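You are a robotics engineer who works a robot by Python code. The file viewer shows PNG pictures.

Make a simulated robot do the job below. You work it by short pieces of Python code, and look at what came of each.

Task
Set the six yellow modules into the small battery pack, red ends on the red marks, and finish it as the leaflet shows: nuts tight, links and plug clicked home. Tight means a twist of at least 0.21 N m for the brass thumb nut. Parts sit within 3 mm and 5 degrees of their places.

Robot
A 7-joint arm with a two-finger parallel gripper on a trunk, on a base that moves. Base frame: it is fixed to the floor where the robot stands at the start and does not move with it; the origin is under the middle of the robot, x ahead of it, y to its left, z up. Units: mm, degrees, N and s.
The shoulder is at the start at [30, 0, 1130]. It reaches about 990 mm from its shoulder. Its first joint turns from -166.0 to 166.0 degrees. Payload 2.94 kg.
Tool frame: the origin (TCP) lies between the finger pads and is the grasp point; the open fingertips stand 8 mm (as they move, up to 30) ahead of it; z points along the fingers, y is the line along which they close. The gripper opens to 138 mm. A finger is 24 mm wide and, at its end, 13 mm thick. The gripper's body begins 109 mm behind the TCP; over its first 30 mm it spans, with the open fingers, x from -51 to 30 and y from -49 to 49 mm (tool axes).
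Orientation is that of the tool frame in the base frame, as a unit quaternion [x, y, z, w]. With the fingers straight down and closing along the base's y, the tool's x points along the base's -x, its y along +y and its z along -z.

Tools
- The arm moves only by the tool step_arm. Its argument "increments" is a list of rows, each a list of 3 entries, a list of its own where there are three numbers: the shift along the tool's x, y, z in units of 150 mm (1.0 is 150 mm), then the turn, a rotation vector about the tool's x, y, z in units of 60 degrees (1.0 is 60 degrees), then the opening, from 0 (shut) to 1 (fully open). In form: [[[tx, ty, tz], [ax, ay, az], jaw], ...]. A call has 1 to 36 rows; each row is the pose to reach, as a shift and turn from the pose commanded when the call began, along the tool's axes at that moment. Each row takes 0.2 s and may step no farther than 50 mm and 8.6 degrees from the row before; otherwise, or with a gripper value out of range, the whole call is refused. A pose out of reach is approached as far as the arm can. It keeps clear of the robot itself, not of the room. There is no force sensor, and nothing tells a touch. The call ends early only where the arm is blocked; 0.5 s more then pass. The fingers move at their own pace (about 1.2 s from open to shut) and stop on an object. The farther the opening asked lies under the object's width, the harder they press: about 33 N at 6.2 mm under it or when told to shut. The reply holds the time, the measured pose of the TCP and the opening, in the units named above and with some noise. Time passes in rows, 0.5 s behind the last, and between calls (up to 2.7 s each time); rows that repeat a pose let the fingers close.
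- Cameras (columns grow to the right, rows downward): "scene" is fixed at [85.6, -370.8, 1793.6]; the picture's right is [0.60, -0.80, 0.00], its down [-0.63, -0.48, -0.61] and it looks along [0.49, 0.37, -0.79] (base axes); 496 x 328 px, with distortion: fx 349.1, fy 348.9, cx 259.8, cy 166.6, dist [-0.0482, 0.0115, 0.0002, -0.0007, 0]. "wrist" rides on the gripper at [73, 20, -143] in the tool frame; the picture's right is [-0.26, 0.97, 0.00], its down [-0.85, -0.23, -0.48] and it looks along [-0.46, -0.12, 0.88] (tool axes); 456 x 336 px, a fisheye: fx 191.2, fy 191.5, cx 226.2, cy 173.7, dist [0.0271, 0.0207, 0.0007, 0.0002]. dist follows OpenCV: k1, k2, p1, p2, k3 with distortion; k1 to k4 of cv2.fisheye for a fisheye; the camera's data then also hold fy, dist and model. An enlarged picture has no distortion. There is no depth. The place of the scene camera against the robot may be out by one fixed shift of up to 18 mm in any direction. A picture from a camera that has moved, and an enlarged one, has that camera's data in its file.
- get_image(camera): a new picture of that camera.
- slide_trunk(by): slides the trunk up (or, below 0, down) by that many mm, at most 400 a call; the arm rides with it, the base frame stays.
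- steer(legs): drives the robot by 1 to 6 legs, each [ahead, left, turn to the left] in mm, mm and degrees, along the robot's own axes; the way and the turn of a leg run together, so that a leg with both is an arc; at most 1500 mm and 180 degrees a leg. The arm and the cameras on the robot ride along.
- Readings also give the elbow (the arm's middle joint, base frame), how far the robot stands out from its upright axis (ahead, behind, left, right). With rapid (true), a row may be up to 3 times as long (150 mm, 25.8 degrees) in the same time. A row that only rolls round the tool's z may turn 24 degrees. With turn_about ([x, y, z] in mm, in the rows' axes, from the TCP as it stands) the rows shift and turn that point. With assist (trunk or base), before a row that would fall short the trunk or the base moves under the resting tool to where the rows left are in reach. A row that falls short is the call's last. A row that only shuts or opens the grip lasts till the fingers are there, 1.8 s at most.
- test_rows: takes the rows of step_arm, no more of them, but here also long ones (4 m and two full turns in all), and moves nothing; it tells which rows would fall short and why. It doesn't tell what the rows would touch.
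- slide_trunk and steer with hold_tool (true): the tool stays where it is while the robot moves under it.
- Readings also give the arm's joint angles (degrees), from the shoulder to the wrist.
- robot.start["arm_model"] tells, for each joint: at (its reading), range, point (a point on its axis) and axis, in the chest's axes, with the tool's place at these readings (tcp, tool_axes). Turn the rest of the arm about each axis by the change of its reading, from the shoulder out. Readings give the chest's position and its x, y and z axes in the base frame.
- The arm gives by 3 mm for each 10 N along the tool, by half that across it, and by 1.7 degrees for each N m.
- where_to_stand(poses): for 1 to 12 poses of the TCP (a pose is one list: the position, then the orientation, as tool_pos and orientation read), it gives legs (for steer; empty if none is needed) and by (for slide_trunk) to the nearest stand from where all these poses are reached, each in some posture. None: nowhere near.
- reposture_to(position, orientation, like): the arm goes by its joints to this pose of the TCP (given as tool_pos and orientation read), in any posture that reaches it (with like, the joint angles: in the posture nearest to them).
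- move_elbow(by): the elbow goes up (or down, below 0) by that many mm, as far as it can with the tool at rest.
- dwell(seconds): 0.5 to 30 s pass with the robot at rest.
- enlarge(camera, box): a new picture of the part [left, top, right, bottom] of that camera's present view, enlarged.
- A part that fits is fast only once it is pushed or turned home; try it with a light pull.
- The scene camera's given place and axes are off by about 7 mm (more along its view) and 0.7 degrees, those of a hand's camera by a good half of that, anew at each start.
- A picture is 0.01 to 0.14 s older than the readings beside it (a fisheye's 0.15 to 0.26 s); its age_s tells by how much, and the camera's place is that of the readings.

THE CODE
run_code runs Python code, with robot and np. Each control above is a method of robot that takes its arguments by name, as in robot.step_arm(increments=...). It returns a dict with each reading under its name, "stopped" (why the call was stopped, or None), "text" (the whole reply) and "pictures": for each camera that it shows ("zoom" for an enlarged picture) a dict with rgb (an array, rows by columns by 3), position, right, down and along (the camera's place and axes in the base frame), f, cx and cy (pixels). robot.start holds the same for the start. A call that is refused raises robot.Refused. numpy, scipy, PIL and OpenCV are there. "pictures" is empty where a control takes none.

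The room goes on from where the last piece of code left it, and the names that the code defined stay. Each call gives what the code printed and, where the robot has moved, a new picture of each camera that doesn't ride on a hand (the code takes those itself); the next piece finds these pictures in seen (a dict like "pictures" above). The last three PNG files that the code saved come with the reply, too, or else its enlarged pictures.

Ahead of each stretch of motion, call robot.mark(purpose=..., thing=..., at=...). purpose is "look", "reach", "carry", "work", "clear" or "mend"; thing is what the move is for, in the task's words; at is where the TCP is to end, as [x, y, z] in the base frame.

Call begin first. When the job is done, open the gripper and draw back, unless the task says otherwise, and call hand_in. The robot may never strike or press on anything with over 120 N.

Request:
begin()

```text
The code runs in /workdir/runs/start0.
t: 0.0
tool_pos: [335.0, 273.5, 1208.9]
orientation: [0.0, 1.0, 0.0, 0.0]
grip_width: 138.0
joint angles: [-41.8, 3.8, 0.1, 92.8, 0.0, 83.4, 41.9]
elbow: [70.7, 37.5, 1487.3]
trunk travel left (down, up): [-350.0, 104.0]
robot x, y, heading: [0.8, -0.9, -0.2]
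stands out: [386.0, 283.0, 367.0, 283.0]
chest position: [-0.9, -0.5, 1130.0]
chest axes: [[1.0, 0.0, 0.0], [0.0, 1.0, 0.0], [0.0, 0.0, 1.0]]
at 0 s; pictures: scene
```

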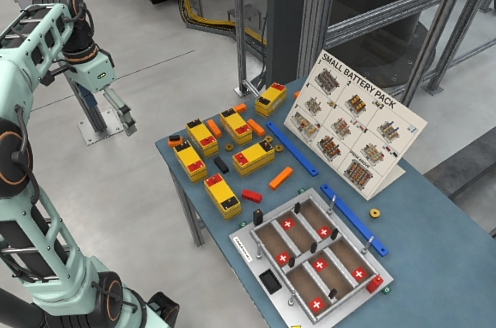

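```python
from PIL import Image
import json
print({k:(v if k not in('pictures',) else None) for k,v in robot.start.items()})
def save(p,name,scale=1):
    im=Image.fromarray(p['rgb'] if isinstance(p,dict) else p)
    if scale!=1: im=im.resize((int(im.width*scale),int(im.height*scale)),Image.LANCZOS)
    im.save(name)
r=robot.enlarge(camera='scene',box=[280,45,430,205])
z=r['pictures']['zoom']; print(z['rgb'].shape,{k:v for k,v in z.items() if k!='rgb'})
save(z,'a.png')
r=robot.enlarge(camera='scene',box=[160,75,320,225]); save(r['pictures']['zoom'],'b.png')
r=robot.enlarge(camera='scene',box=[220,175,400,328]); save(r['pictures']['zoom'],'c.png')
```

```text
{'stopped': None, 'text': 't: 0.0\ntool_pos: [335.0, 273.5, 1208.9]\norientation: [0.0, 1.0, 0.0, 0.0]\ngrip_width: 138.0\njoint angles: [-41.8, 3.8, 0.1, 92.8, 0.0, 83.4, 41.9]\nelbow: [70.7, 37.5, 1487.3]\ntrunk travel left (down, up): [-350.0, 104.0]\nrobot x, y, heading: [0.8, -0.9, -0.2]\nstands out: [386.0, 283.0, 367.0, 283.0]\nchest position: [-0.9, -0.5, 1130.0]\nchest axes: [[1.0, 0.0, 0.0], [0.0, 1.0, 0.0], [0.0, 0.0, 1.0]]', 't': 0.0, 'tool_pos': [335.0, 273.5, 1208.9], 'orientation': [0.0, 1.0, 0.0, 0.0], 'grip_width': 138.0, 'joint angles': [-41.8, 3.8, 0.1, 92.8, 0.0, 83.4, 41.9], 'elbow': [70.7, 37.5, 1487.3], 'trunk travel left (down, up)': [-350.0, 104.0], 'robot x, y, heading': [0.8, -0.9, -0.2], 'stands out': [386.0, 283.0, 367.0, 283.0], 'chest position': [-0.9, -0.5, 1130.0], 'chest axes': [[1.0, 0.0, 0.0], [0.0, 1.0, 0.0], [0.0, 0.0, 1.0]], 'pictures': None, 'arm_model': {'at': [-41.81, 3.8, 0.11, 92.84, -0.01, 83.36, 41.92], 'range': [[-164.0, 164.0], [-84.0, 118.0], [-147.0, 147.0], [2.0, 147.0], [-164.0, 164.0], [-115.0, 115.0], [-172.0, 172.0]], 'point': [[30.0, 0.0, -140.0], [30.0, 0.0, 0.0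], [35.3, 4.8, 107.8], [73.2, 38.7, 356.9], [158.9, 115.7, 378.0], [334.8, 273.6, 350.4], [334.8, 273.6, 280.4]], 'axis': [[0.0, 0.0, -1.0], [-0.6667, 0.7453, 0.0], [0.0494, 0.0442, 0.9978], [-0.6681, 0.7441, 0.0001], [0.7391, 0.6636, -0.1157], [-0.6681, 0.7441, -0.0001], [0.0, -0.0001, -1.0]], 'slides': [False, False, False, False, False, False, False], 'tcp': [334.8, 273.6, 78.4], 'tool_axes': [[-1.0, 0.0, 0.0], [0.0, 1.0, -0.0001], [0.0, -0.0001, -1.0]]}}
(324, 496, 3) {'position': array([  85.6, -370.8, 1793.6]), 'right': array([ 0.6046, -0.7965,  0.    ]), 'down': array([-0.6306, -0.4787, -0.6109]), 'along': array([ 0.4866,  0.3693, -0.7917]), 'f': 695.7, 'cx': 55.1, 'cy': 246.7, 'age_s': 0.052}
at 0 s; pictures: a.png, b.png, c.png
```

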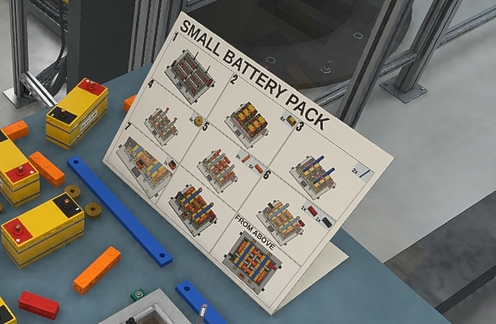

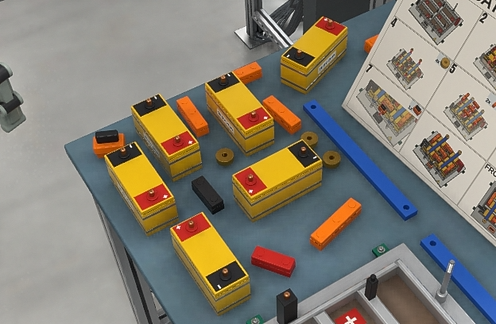

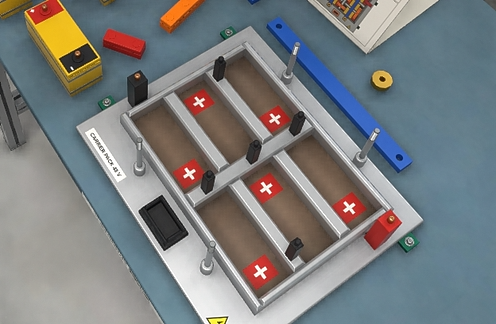

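```python
def zoom(box,cam='scene'):
    return robot.enlarge(camera=cam,box=box)['pictures']['zoom']
save(zoom([305,58,385,118]),'a.png',2)
save(zoom([285,92,365,152]),'b.png',2)
save(zoom([335,110,415,170]),'c.png',2)
```

```text
at 0 s; pictures: a.png, b.png, c.png
```

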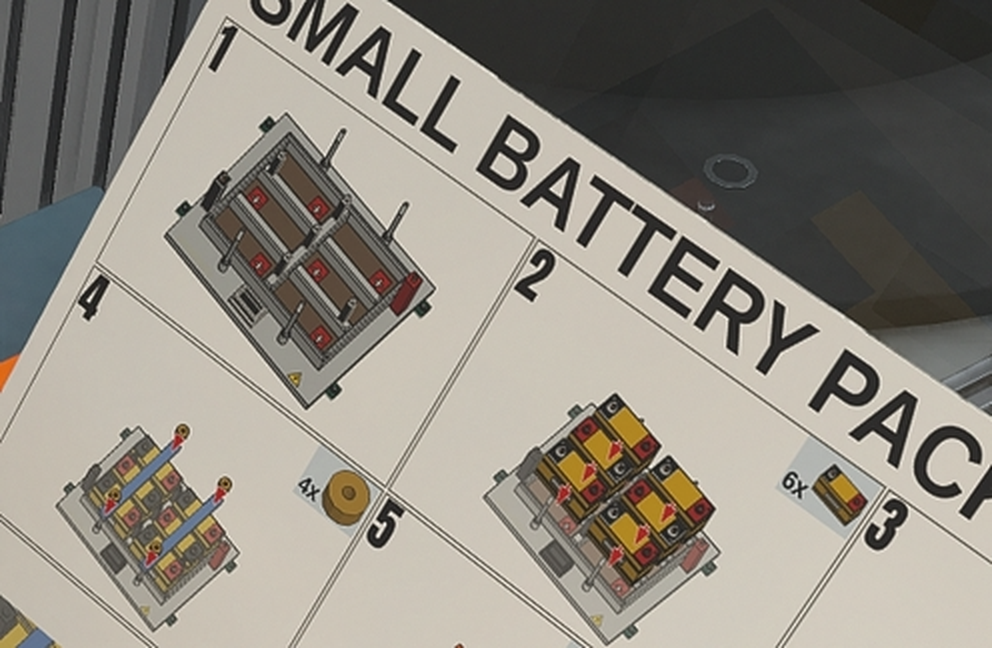

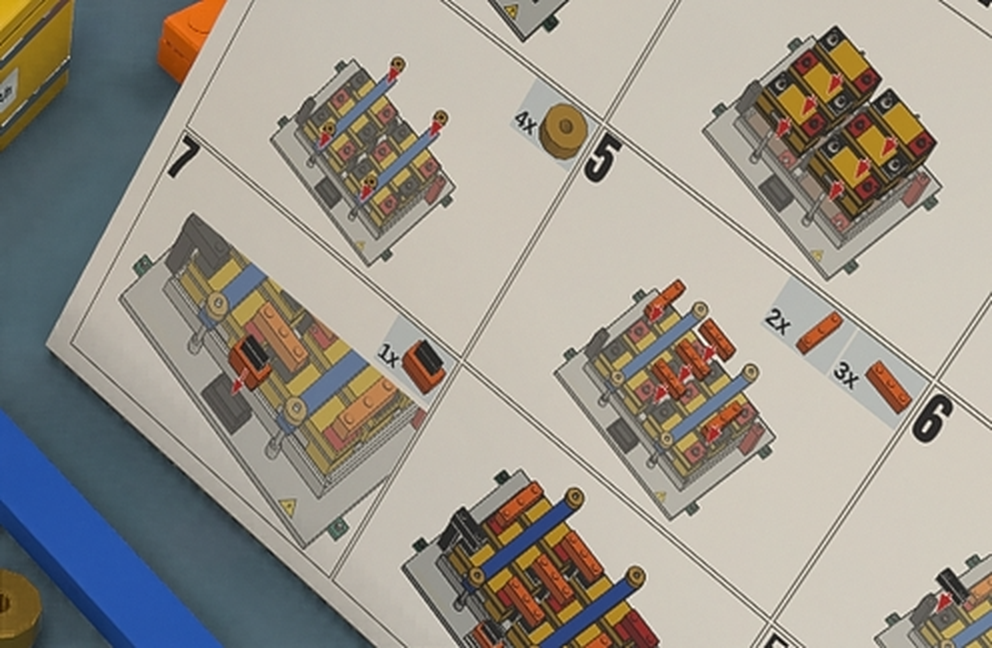

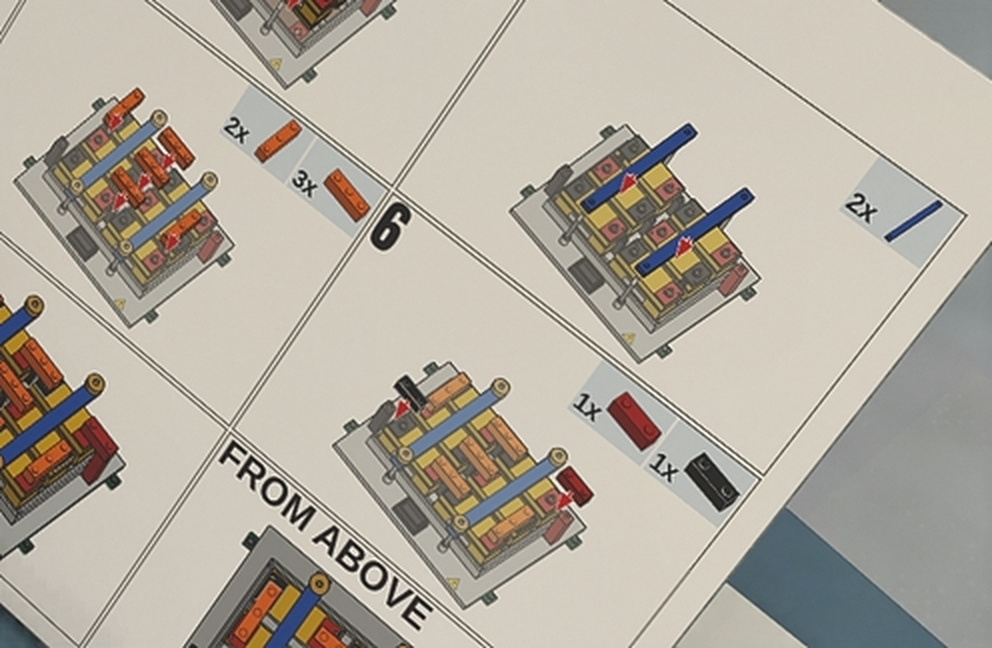

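```python
save(zoom([310,130,385,205]),'a.png',2)
save(zoom([335,150,385,200]),'b.png',2)
save(zoom([310,130,355,170]),'c.png',2)
```

```text
at 0 s; pictures: a.png, b.png, c.png
```

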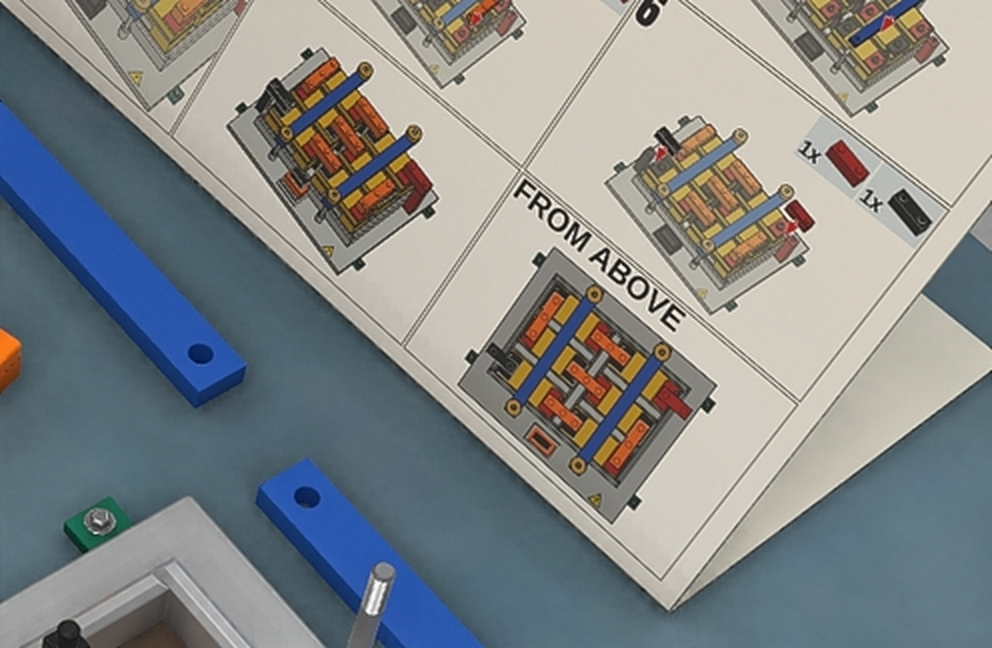

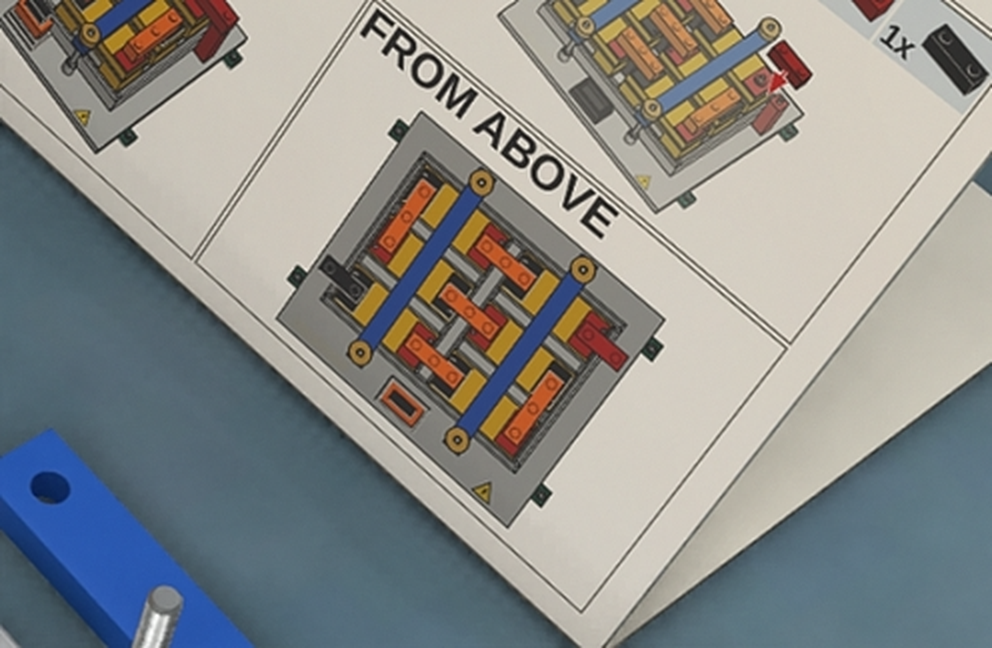

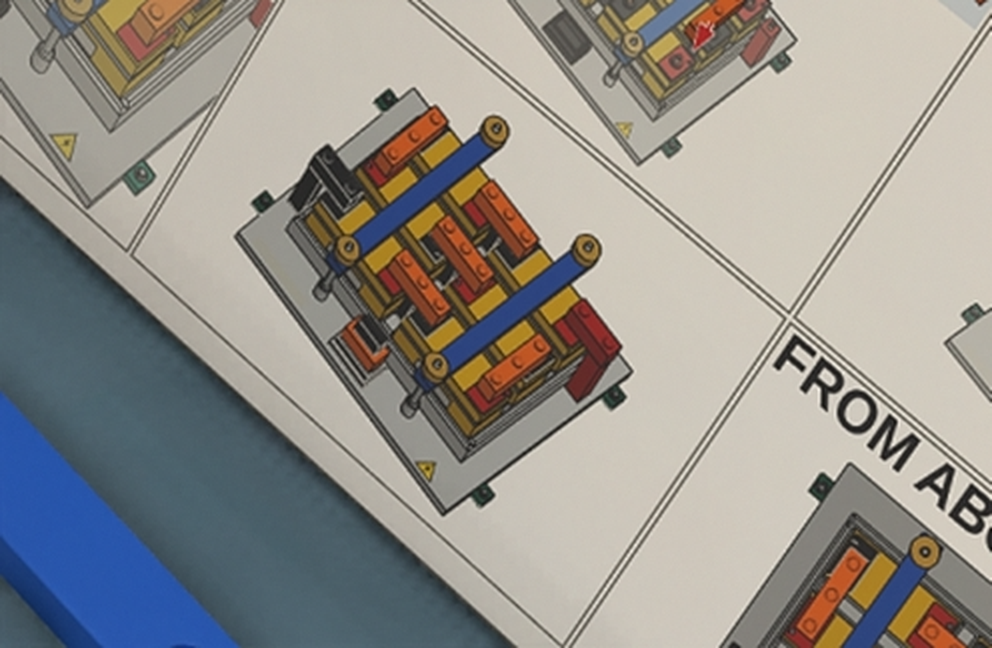

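```python
r=robot.get_image(camera='wrist'); w=r['pictures']['wrist']; print({k:v for k,v in w.items() if k!='rgb'})
save(w,'a.png',2)
save(zoom([160,110,240,175]),'b.png',2)
save(zoom([215,75,305,145]),'c.png',2)
```

```text
{'position': array([ 263.3,  294.7, 1350.2]), 'right': array([ 2.626e-01,  9.649e-01, -3.000e-04]), 'down': array([ 0.8487, -0.2308,  0.4759]), 'along': array([ 0.4591, -0.1252, -0.8795]), 'f': 191.2, 'cx': 226.2, 'cy': 173.7, 'fy': 191.5, 'dist': array([0.0271, 0.0207, 0.0007, 0.0002]), 'model': 'fisheye', 'age_s': 0.244}
at 0 s; pictures: a.png, b.png, c.png
```

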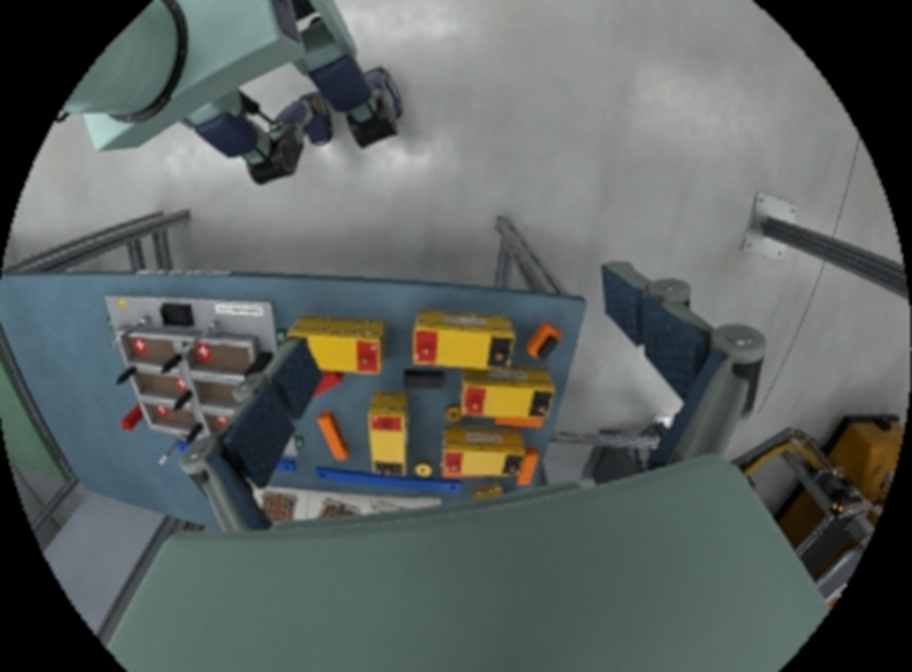

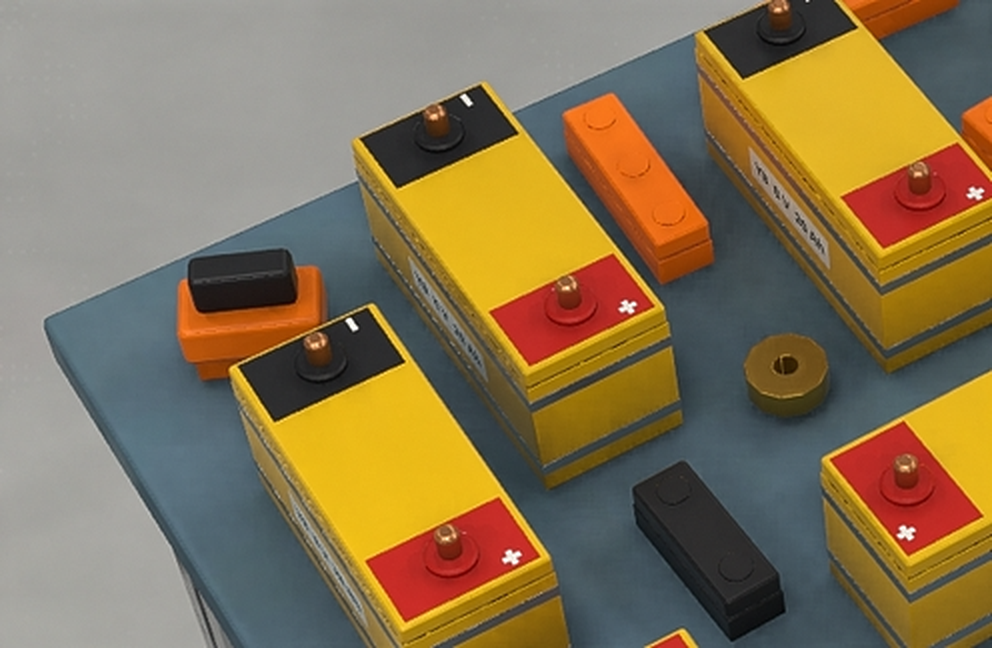

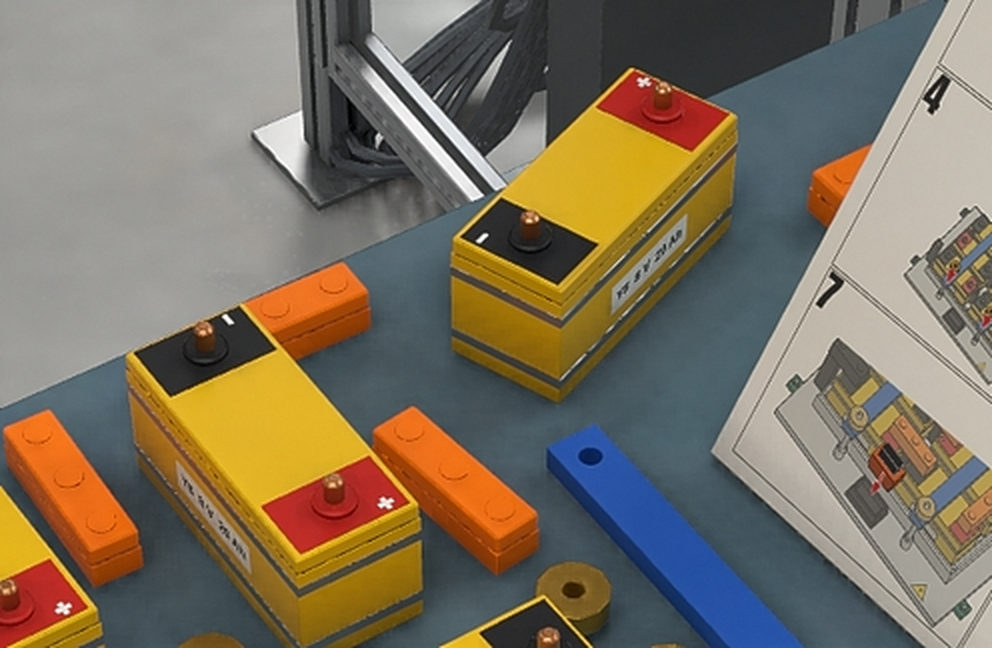

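```python
save(zoom([225,130,305,190]),'a.png',2)
save(zoom([195,165,280,230]),'b.png',2)
save(zoom([225,205,310,295]),'c.png',2)
```

```text
at 0 s; pictures: a.png, b.png, c.png
```

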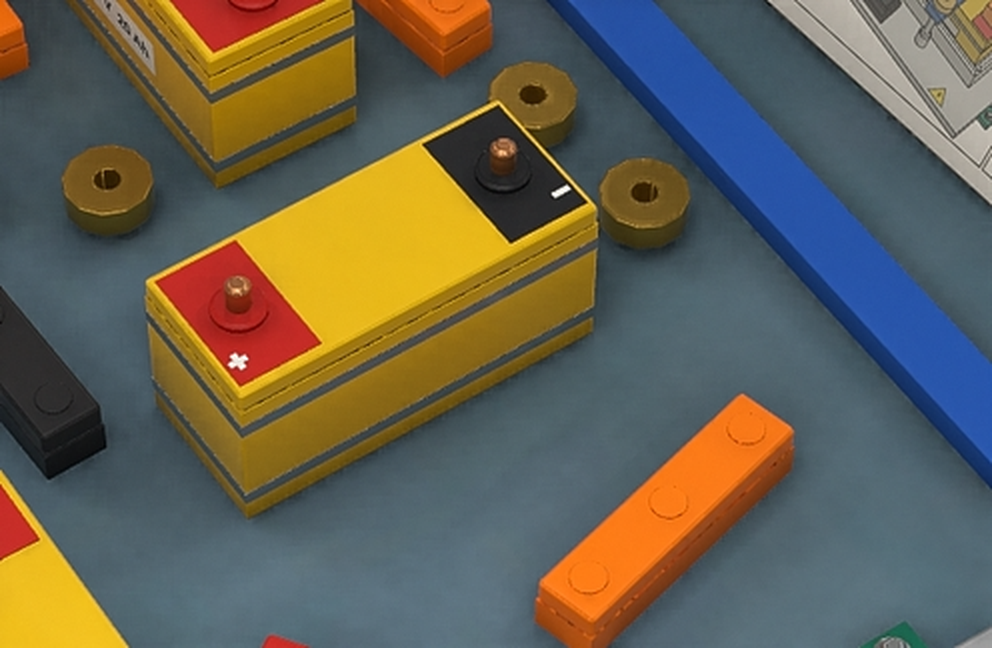

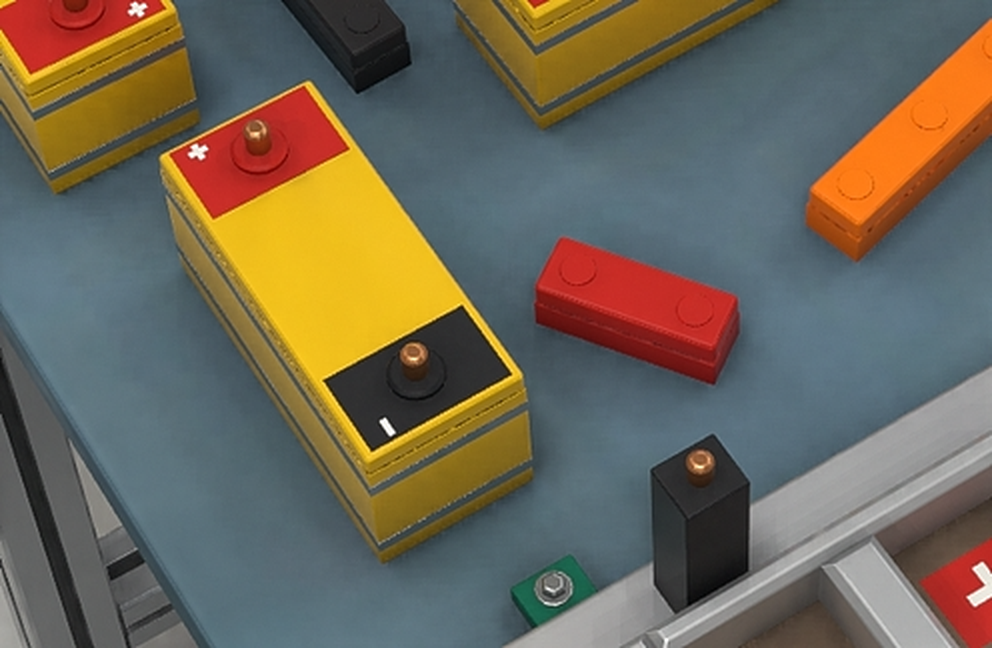

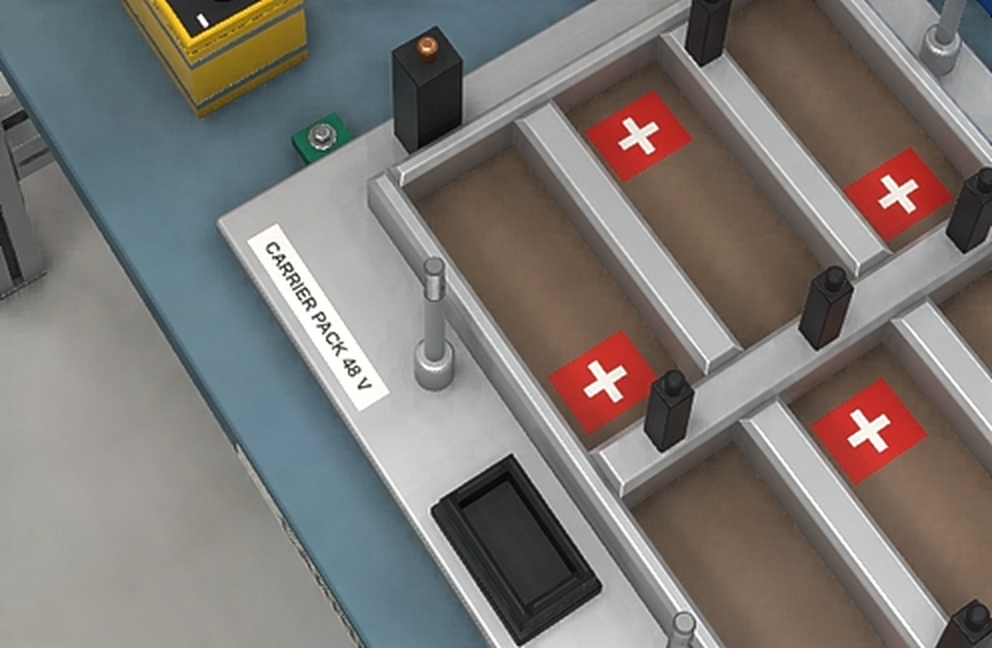

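```python
save(zoom([275,185,365,260]),'a.png',2)
save(zoom([300,225,395,300]),'b.png',2)
save(zoom([265,260,365,328]),'c.png',2)
```

```text
at 0 s; pictures: a.png, b.png, c.png
```

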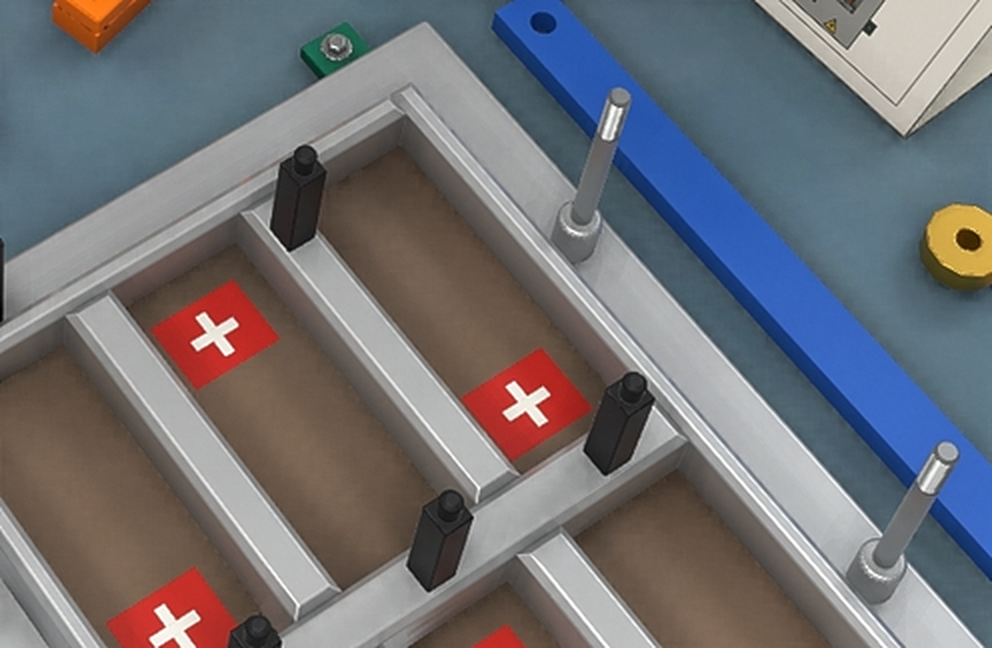

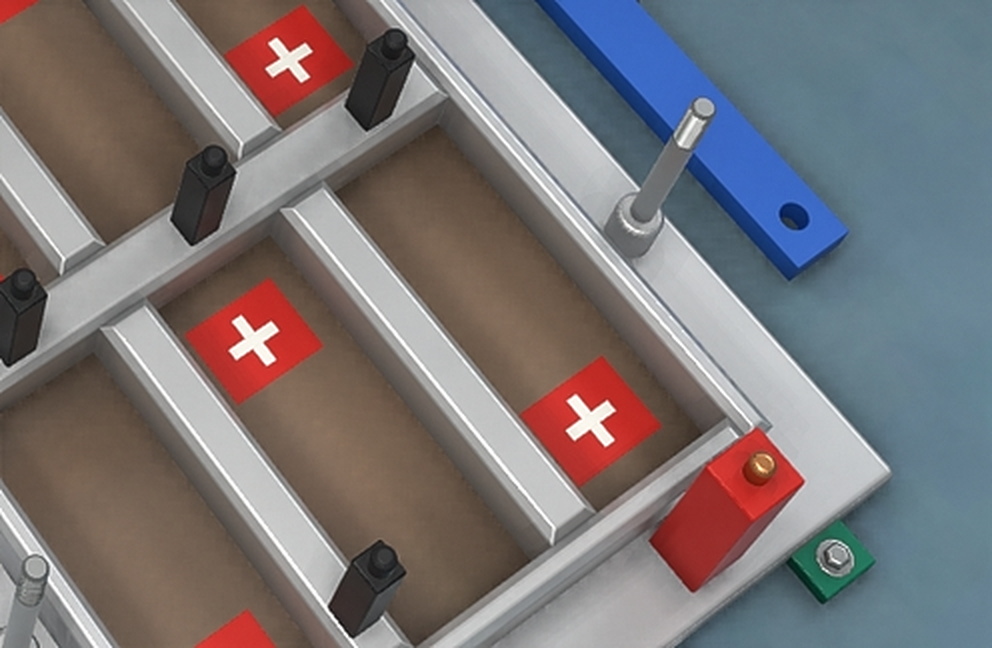

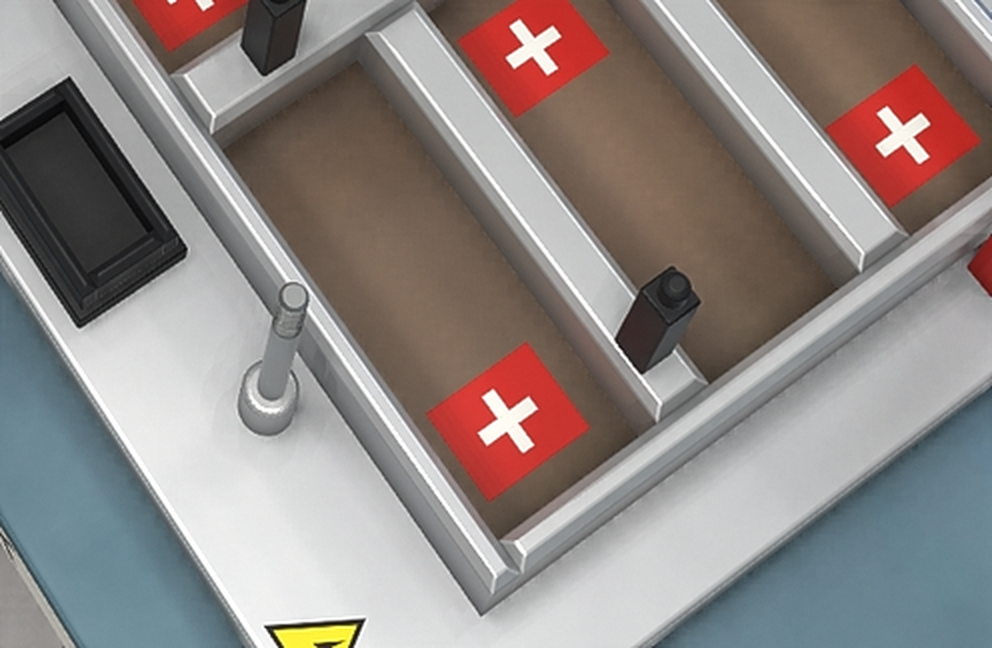

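```python
z1=zoom([195,145,295,250],'wrist'); save(z1,'a.png',2)
z2=zoom([130,145,230,250],'wrist'); save(z2,'b.png',2)
z3=zoom([45,140,145,240],'wrist'); save(z3,'c.png',2)
print({k:v for k,v in z1.items() if k!='rgb'},z1['rgb'].shape)
```

```text
{'position': array([ 263.3,  294.7, 1350.2]), 'right': array([ 2.626e-01,  9.649e-01, -3.000e-04]), 'down': array([ 0.8487, -0.2308,  0.4759]), 'along': array([ 0.4591, -0.1252, -0.8795]), 'f': 768.2, 'cx': 142.7, 'cy': 120.5, 'age_s': 0.244} (456, 456, 3)
at 0 s; pictures: a.png, b.png, c.png
```

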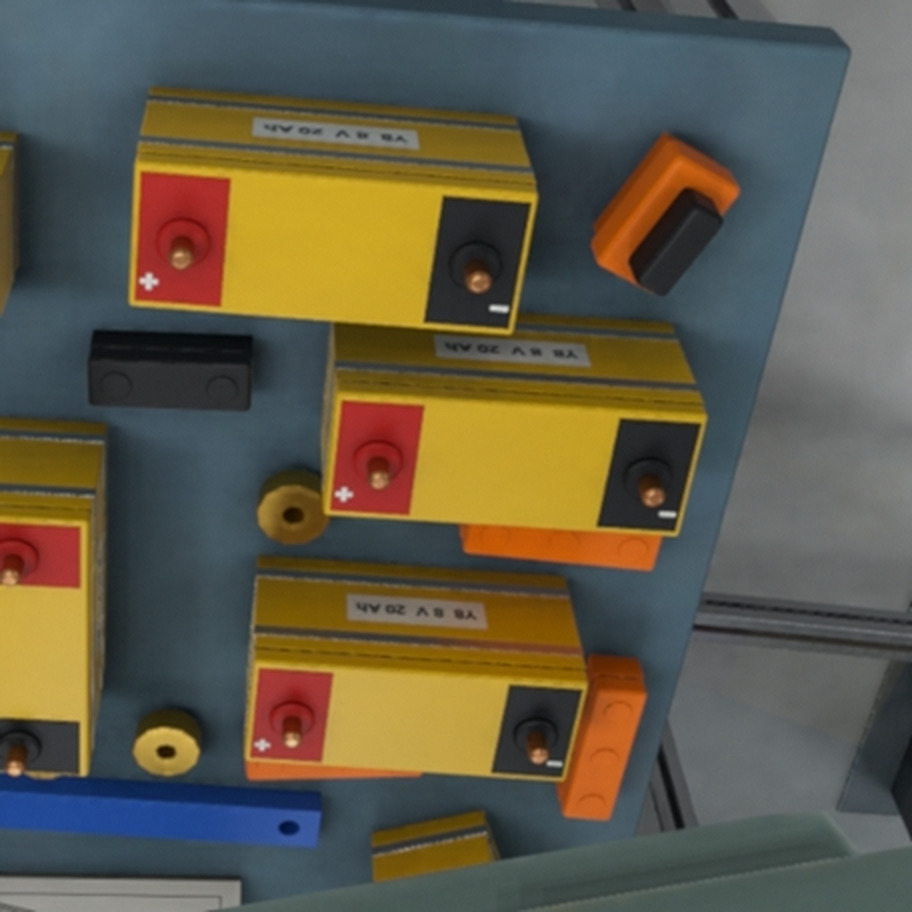

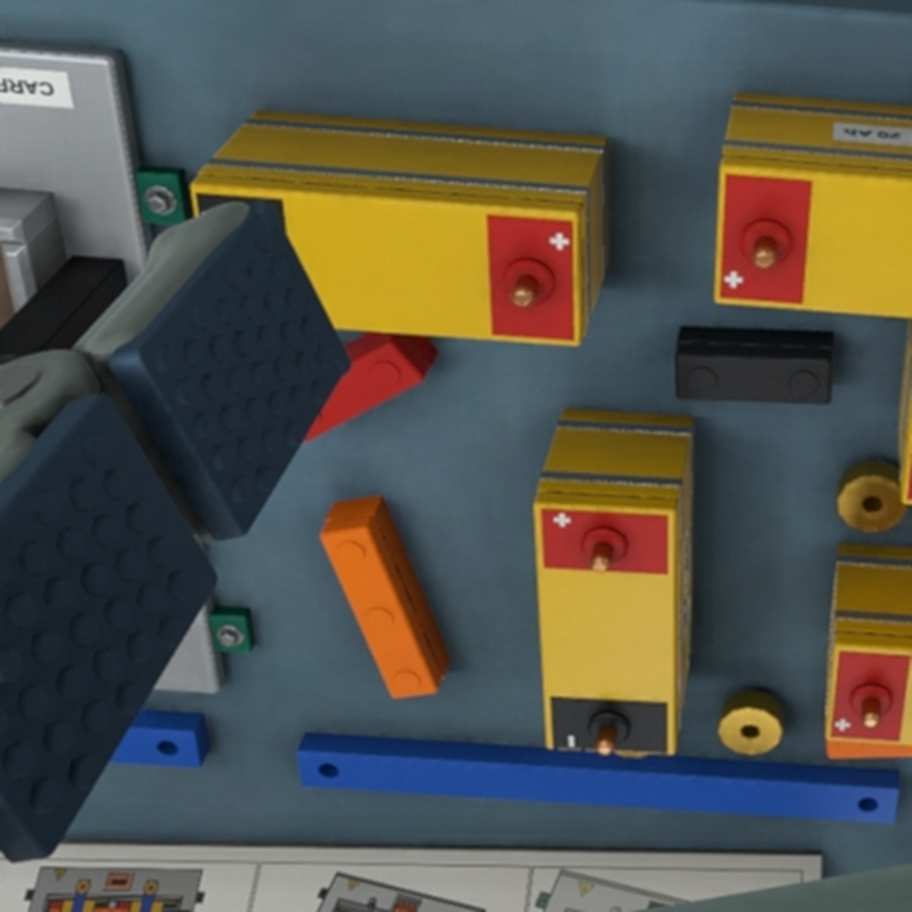

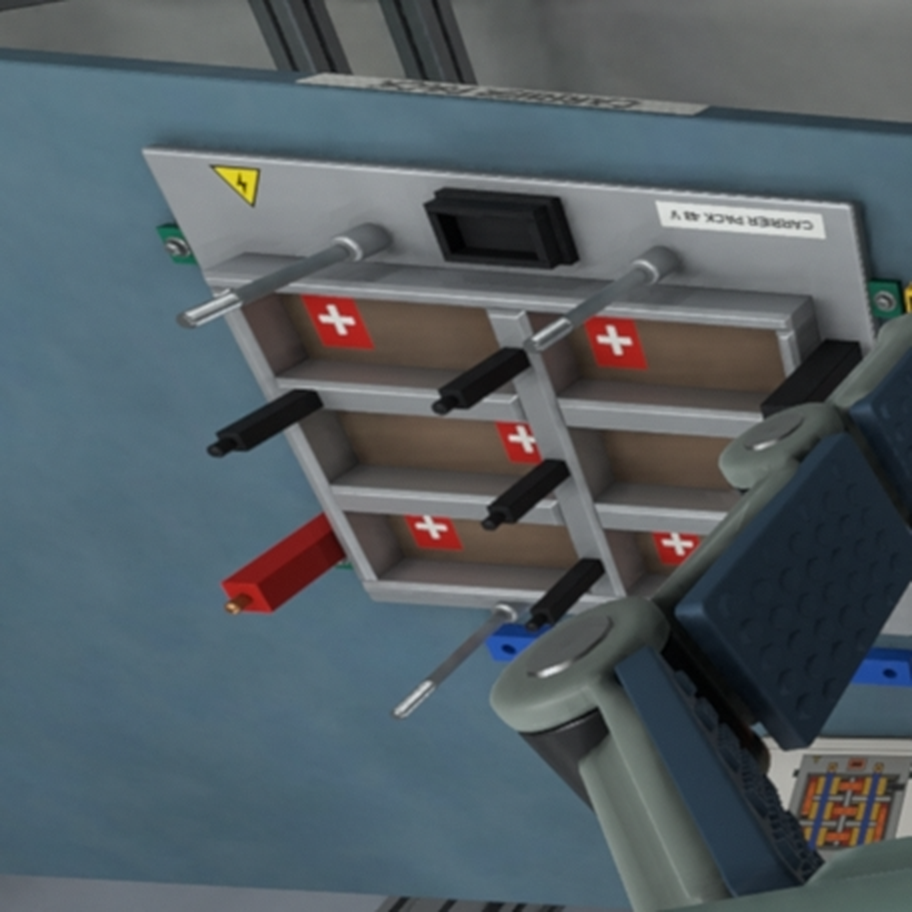

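```python
import cv2, pickle
from scipy.spatial.transform import Rotation as Rot
from scipy.optimize import least_squares
np.set_printoptions(precision=2,suppress=True,linewidth=150)
PICS={}
def camR(p): return np.array([p['right'],p['down'],p['along']]).T
def rayc(p,u,v):
    return np.array([(u-p['cx'])/p['f'],(v-p['cy'])/p['f'],1.0])
def ray(p,u,v):
    d=camR(p)@rayc(p,u,v); return d/np.linalg.norm(d)
def tri(obs):
    A=np.zeros((3,3));b=np.zeros(3)
    for o,d in obs:
        M=np.eye(3)-np.outer(d,d);A+=M;b+=M@o
    x=np.linalg.solve(A,b)
    return x,[np.linalg.norm(np.cross(x-o,d)) for o,d in obs]
def u2(u,s=2): return (u+0.5)/s-0.5
PICS['s1']=zoom([160,110,240,175]);PICS['s2']=zoom([215,75,305,145]);PICS['s3']=zoom([225,130,305,190]);PICS['s4']=zoom([195,165,280,230]);PICS['s5']=zoom([225,205,310,295])
PICS['s6']=zoom([275,185,365,260]);PICS['s7']=zoom([300,225,395,300]);PICS['s8']=zoom([265,260,365,328])
PICS['w1']=z1;PICS['w2']=z2;PICS['w3']=z3
O={
'Ared':[('s1',447,533),('w1',181,258)],'Ablk':[('s1',317,342),('w1',478,281)],
'Bred':[('s1',567,283),('w1',379,478)],'Bblk':[('s1',435,112),('w1',652,495)],
'Cred':[('s1',919,170),('w1',291,737)],'Cblk':[('s2',203,328),('w1',538,754)],
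'Dred':[('s3',237,285),('w2',601,562)],'Dblk':[('s3',503,147),('w2',605,745)],
'Ered':[('s4',257,129),('w2',523,296)],
'nut1':[('s1',786,364),('w1',292,515)],'nut2':[('s3',533,93),('w1',165,751)],
'bar1a':[('s2',590,456),('w1',289,827)],
'tabcorner':[('s1',45,318),('w1',850,50)],
'x1':[('s5',604,380),('w3',614,341)],'x4':[('s8',508,420),('w3',336,319)],'x5':[('s7',253,341),('w3',521,439)],'x6':[('s7',590,420),('w3',430,527)],'x3':[('s6',527,403),('w3',677,544)],
'stud1':[('s5',435,264),('w3',535,343)],'stud2':[('s8',293,296),('w3',185,320)],'stud4':[('s7',702,108),('w3',399,712)],
'redpost':[('s7',763,463),('w3',231,607)],
'bolt1':[('s4',553,586),('w2',158,201)],'bolt2':[('s6',337,43),('w2',228,636)],
'Acorner':[('s1',402,628),('w1',136,157)],
}
for k,v in O.items():
    x,e=tri([(PICS[n]['position'],ray(PICS[n],u2(u),u2(vv))) for n,u,vv in v]); print(k,x,np.round(e,1))
```

```text
Ared [492.33 200.56 928.13] [10.4 10.4]
Ablk [525.51 290.32 927.34] [10.1 10.1]
Bred [595.03 241.66 926.21] [10.7 10.7]
Bblk [627.51 332.6  925.56] [10.6 10.6]
Cred [708.09 180.07 924.94] [10.9 10.9]
Cblk [741.81 271.17 925.09] [10.8 10.8]
Dred [603.38 102.9  925.55] [10.7 10.7]
Dblk [694.72  71.55 925.45] [10.9 10.9]
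Ered [486.08 117.45 926.85] [10.4 10.4]
nut1 [648.28 196.26 867.33] [10.9 10.9]
nut2 [761.76 107.94 866.15] [11.3 11.3]
bar1a [827.64 147.23 861.44] [11.1 11.1]
tabcorner [510.98 431.59 856.95] [10.3 10.3]
x1 [ 426.85 -183.83  862.36] [10.7 10.7]
x4 [ 375.34 -326.83  860.31] [11.4 11.4]
x5 [ 470.76 -277.43  862.65] [11.3 11.3]
x6 [ 513.81 -377.42  861.44] [11.5 11.5]
x3 [ 565.93 -235.36  861.92] [11.2 11.2]
stud1 [ 389.86 -128.45  955.93] [11.5 11.5]
stud2 [ 337.85 -271.52  956.27] [10.9 10.9]
stud4 [ 577.82 -359.5   956.09] [11.9 11.9]
redpost [ 497.15 -423.23  935.92] [11.8 11.8]
bolt1 [444.93 -27.6  860.02] [10.6 10.6]
bolt2 [ 651.95 -103.19  859.41] [11.7 11.7]
Acorner [461.17 194.36 915.68] [11.3 11.3]
at 0 s; pictures: 028_zoom.png, 029_zoom.png, 030_zoom.png
```

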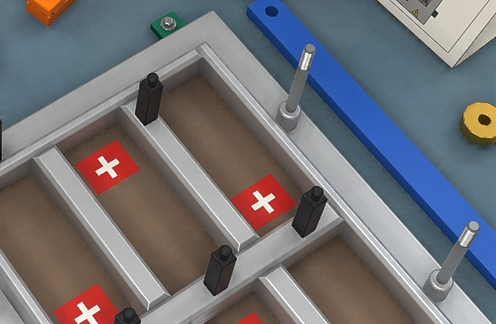

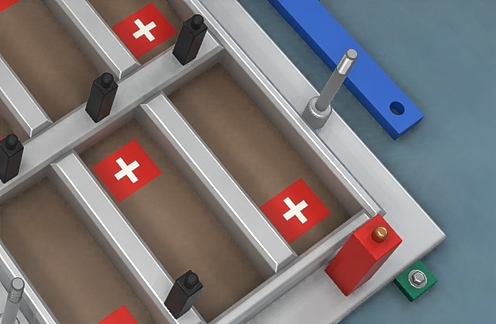

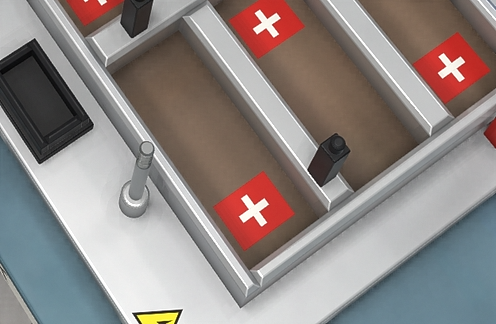

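```python
save(zoom([55,35,175,150]),'a.png',2)
save(zoom([280,110,400,240],'wrist'),'b.png',2)
save(zoom([0,130,260,328]),'c.png',2)
```

```text
at 0 s; pictures: a.png, b.png, c.png
```

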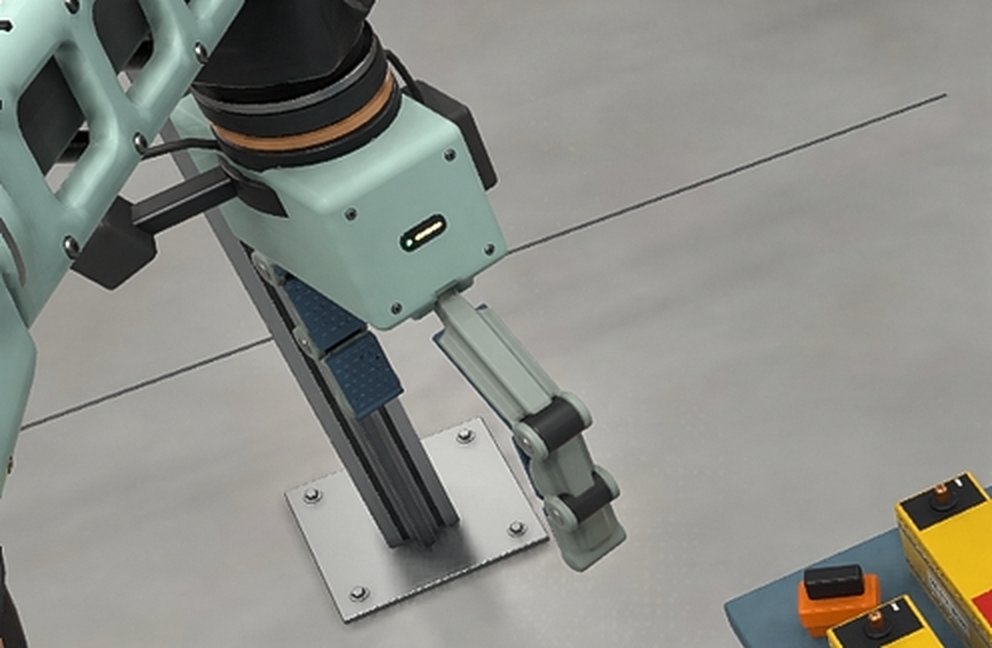

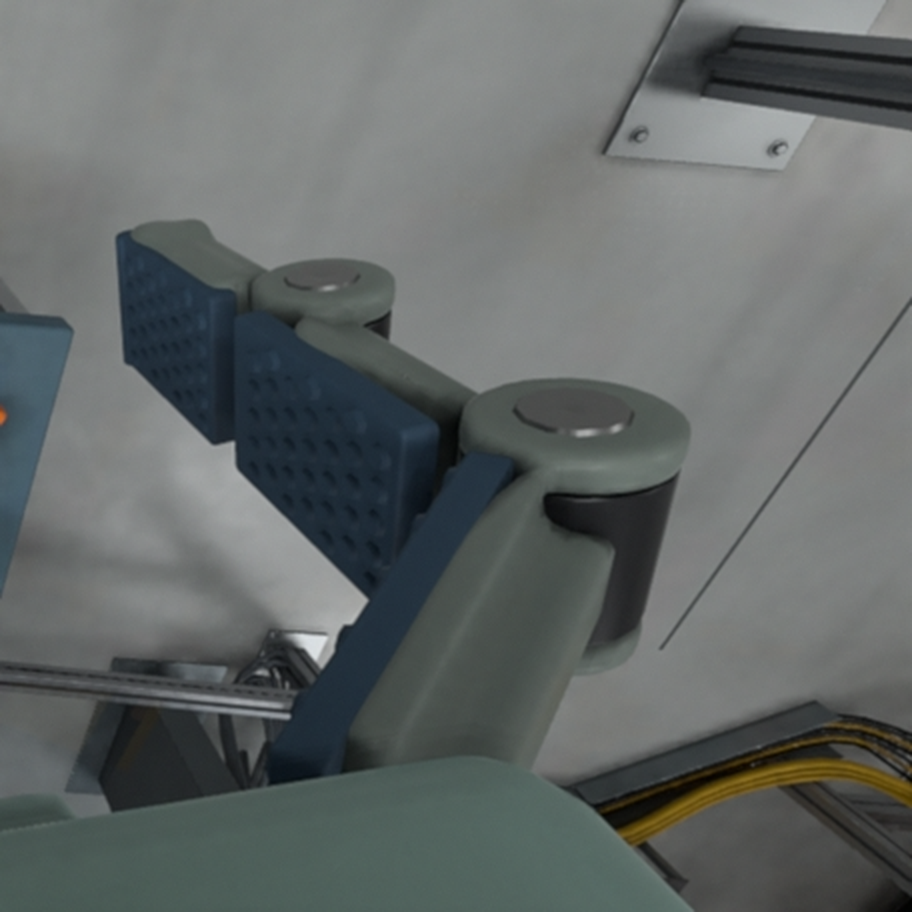

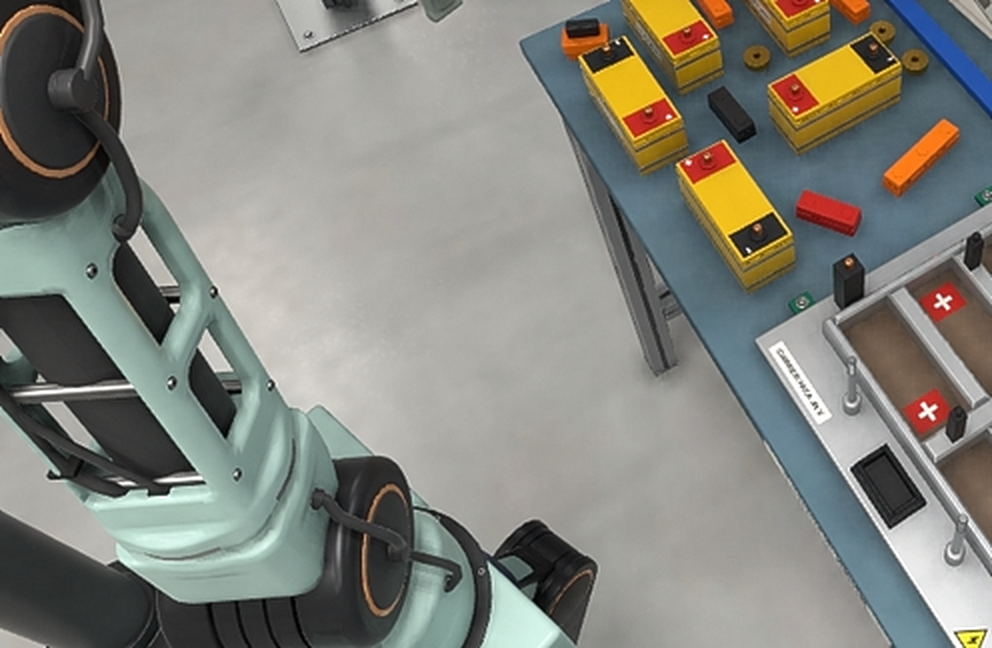

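```python
import io, contextlib, time
def mosaic(cam,box,tile,F):
    x0,y0,x1,y1=box; tw,th=tile; ts=[]
    nx=max(1,int(np.ceil((x1-x0-tw)/(tw*0.85)))+1); ny=max(1,int(np.ceil((y1-y0-th)/(th*0.85)))+1)
    for yy in np.linspace(y0,y1-th,ny):
        for xx in np.linspace(x0,x1-tw,nx):
            ts.append(zoom([int(xx),int(yy),int(xx)+tw,int(yy)+th],cam))
    lo=np.min([[(0-t['cx'])/t['f'],(0-t['cy'])/t['f']] for t in ts],0)
    hi=np.max([[(t['rgb'].shape[1]-t['cx'])/t['f'],(t['rgb'].shape[0]-t['cy'])/t['f']] for t in ts],0)
    W,H=((hi-lo)*F).astype(int); cx,cy=-lo*F
    acc=np.zeros((H,W,3),np.float32);ws=np.zeros((H,W),np.float32)
    for t in ts:
        s=F/t['f'];M=np.array([[s,0,cx-s*t['cx']],[0,s,cy-s*t['cy']]])
        h,w=t['rgb'].shape[:2]
        wt=np.minimum.outer(np.minimum(np.arange(h),np.arange(h)[::-1]),np.minimum(np.arange(w),np.arange(w)[::-1])).astype(np.float32)
        a=cv2.warpAffine(t['rgb'].astype(np.float32),M,(W,H),flags=cv2.INTER_CUBIC); b=cv2.warpAffine(wt,M,(W,H))
        acc+=a*b[...,None];ws+=b
    p={k:np.mean([t[k] for t in ts],0) for k in('position','right','down','along')}
    p.update(rgb=np.clip(acc/np.maximum(ws,1e-6)[...,None],0,255).astype(np.uint8),f=F,cx=cx,cy=cy,cam=cam)
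    p['spread']=np.std([t['position'] for t in ts],0)
    return p
t0=time.time()
PICS['S0']=mosaic('scene',[150,60,410,328],(82,54),2100)
print(time.time()-t0,PICS['S0']['rgb'].shape)
PICS['W0']=mosaic('wrist',[40,125,345,265],(76,56),1000)
print(time.time()-t0,PICS['W0']['rgb'].shape,PICS['W0']['spread'])
save(PICS['S0'],'a.png');save(PICS['W0'],'b.png',0.6)
```

```text
16.887474536895752 (1639, 1601, 3)
32.79991817474365 (1425, 2257, 3) [0. 0. 0.]
at 0 s; pictures: a.png, b.png
```

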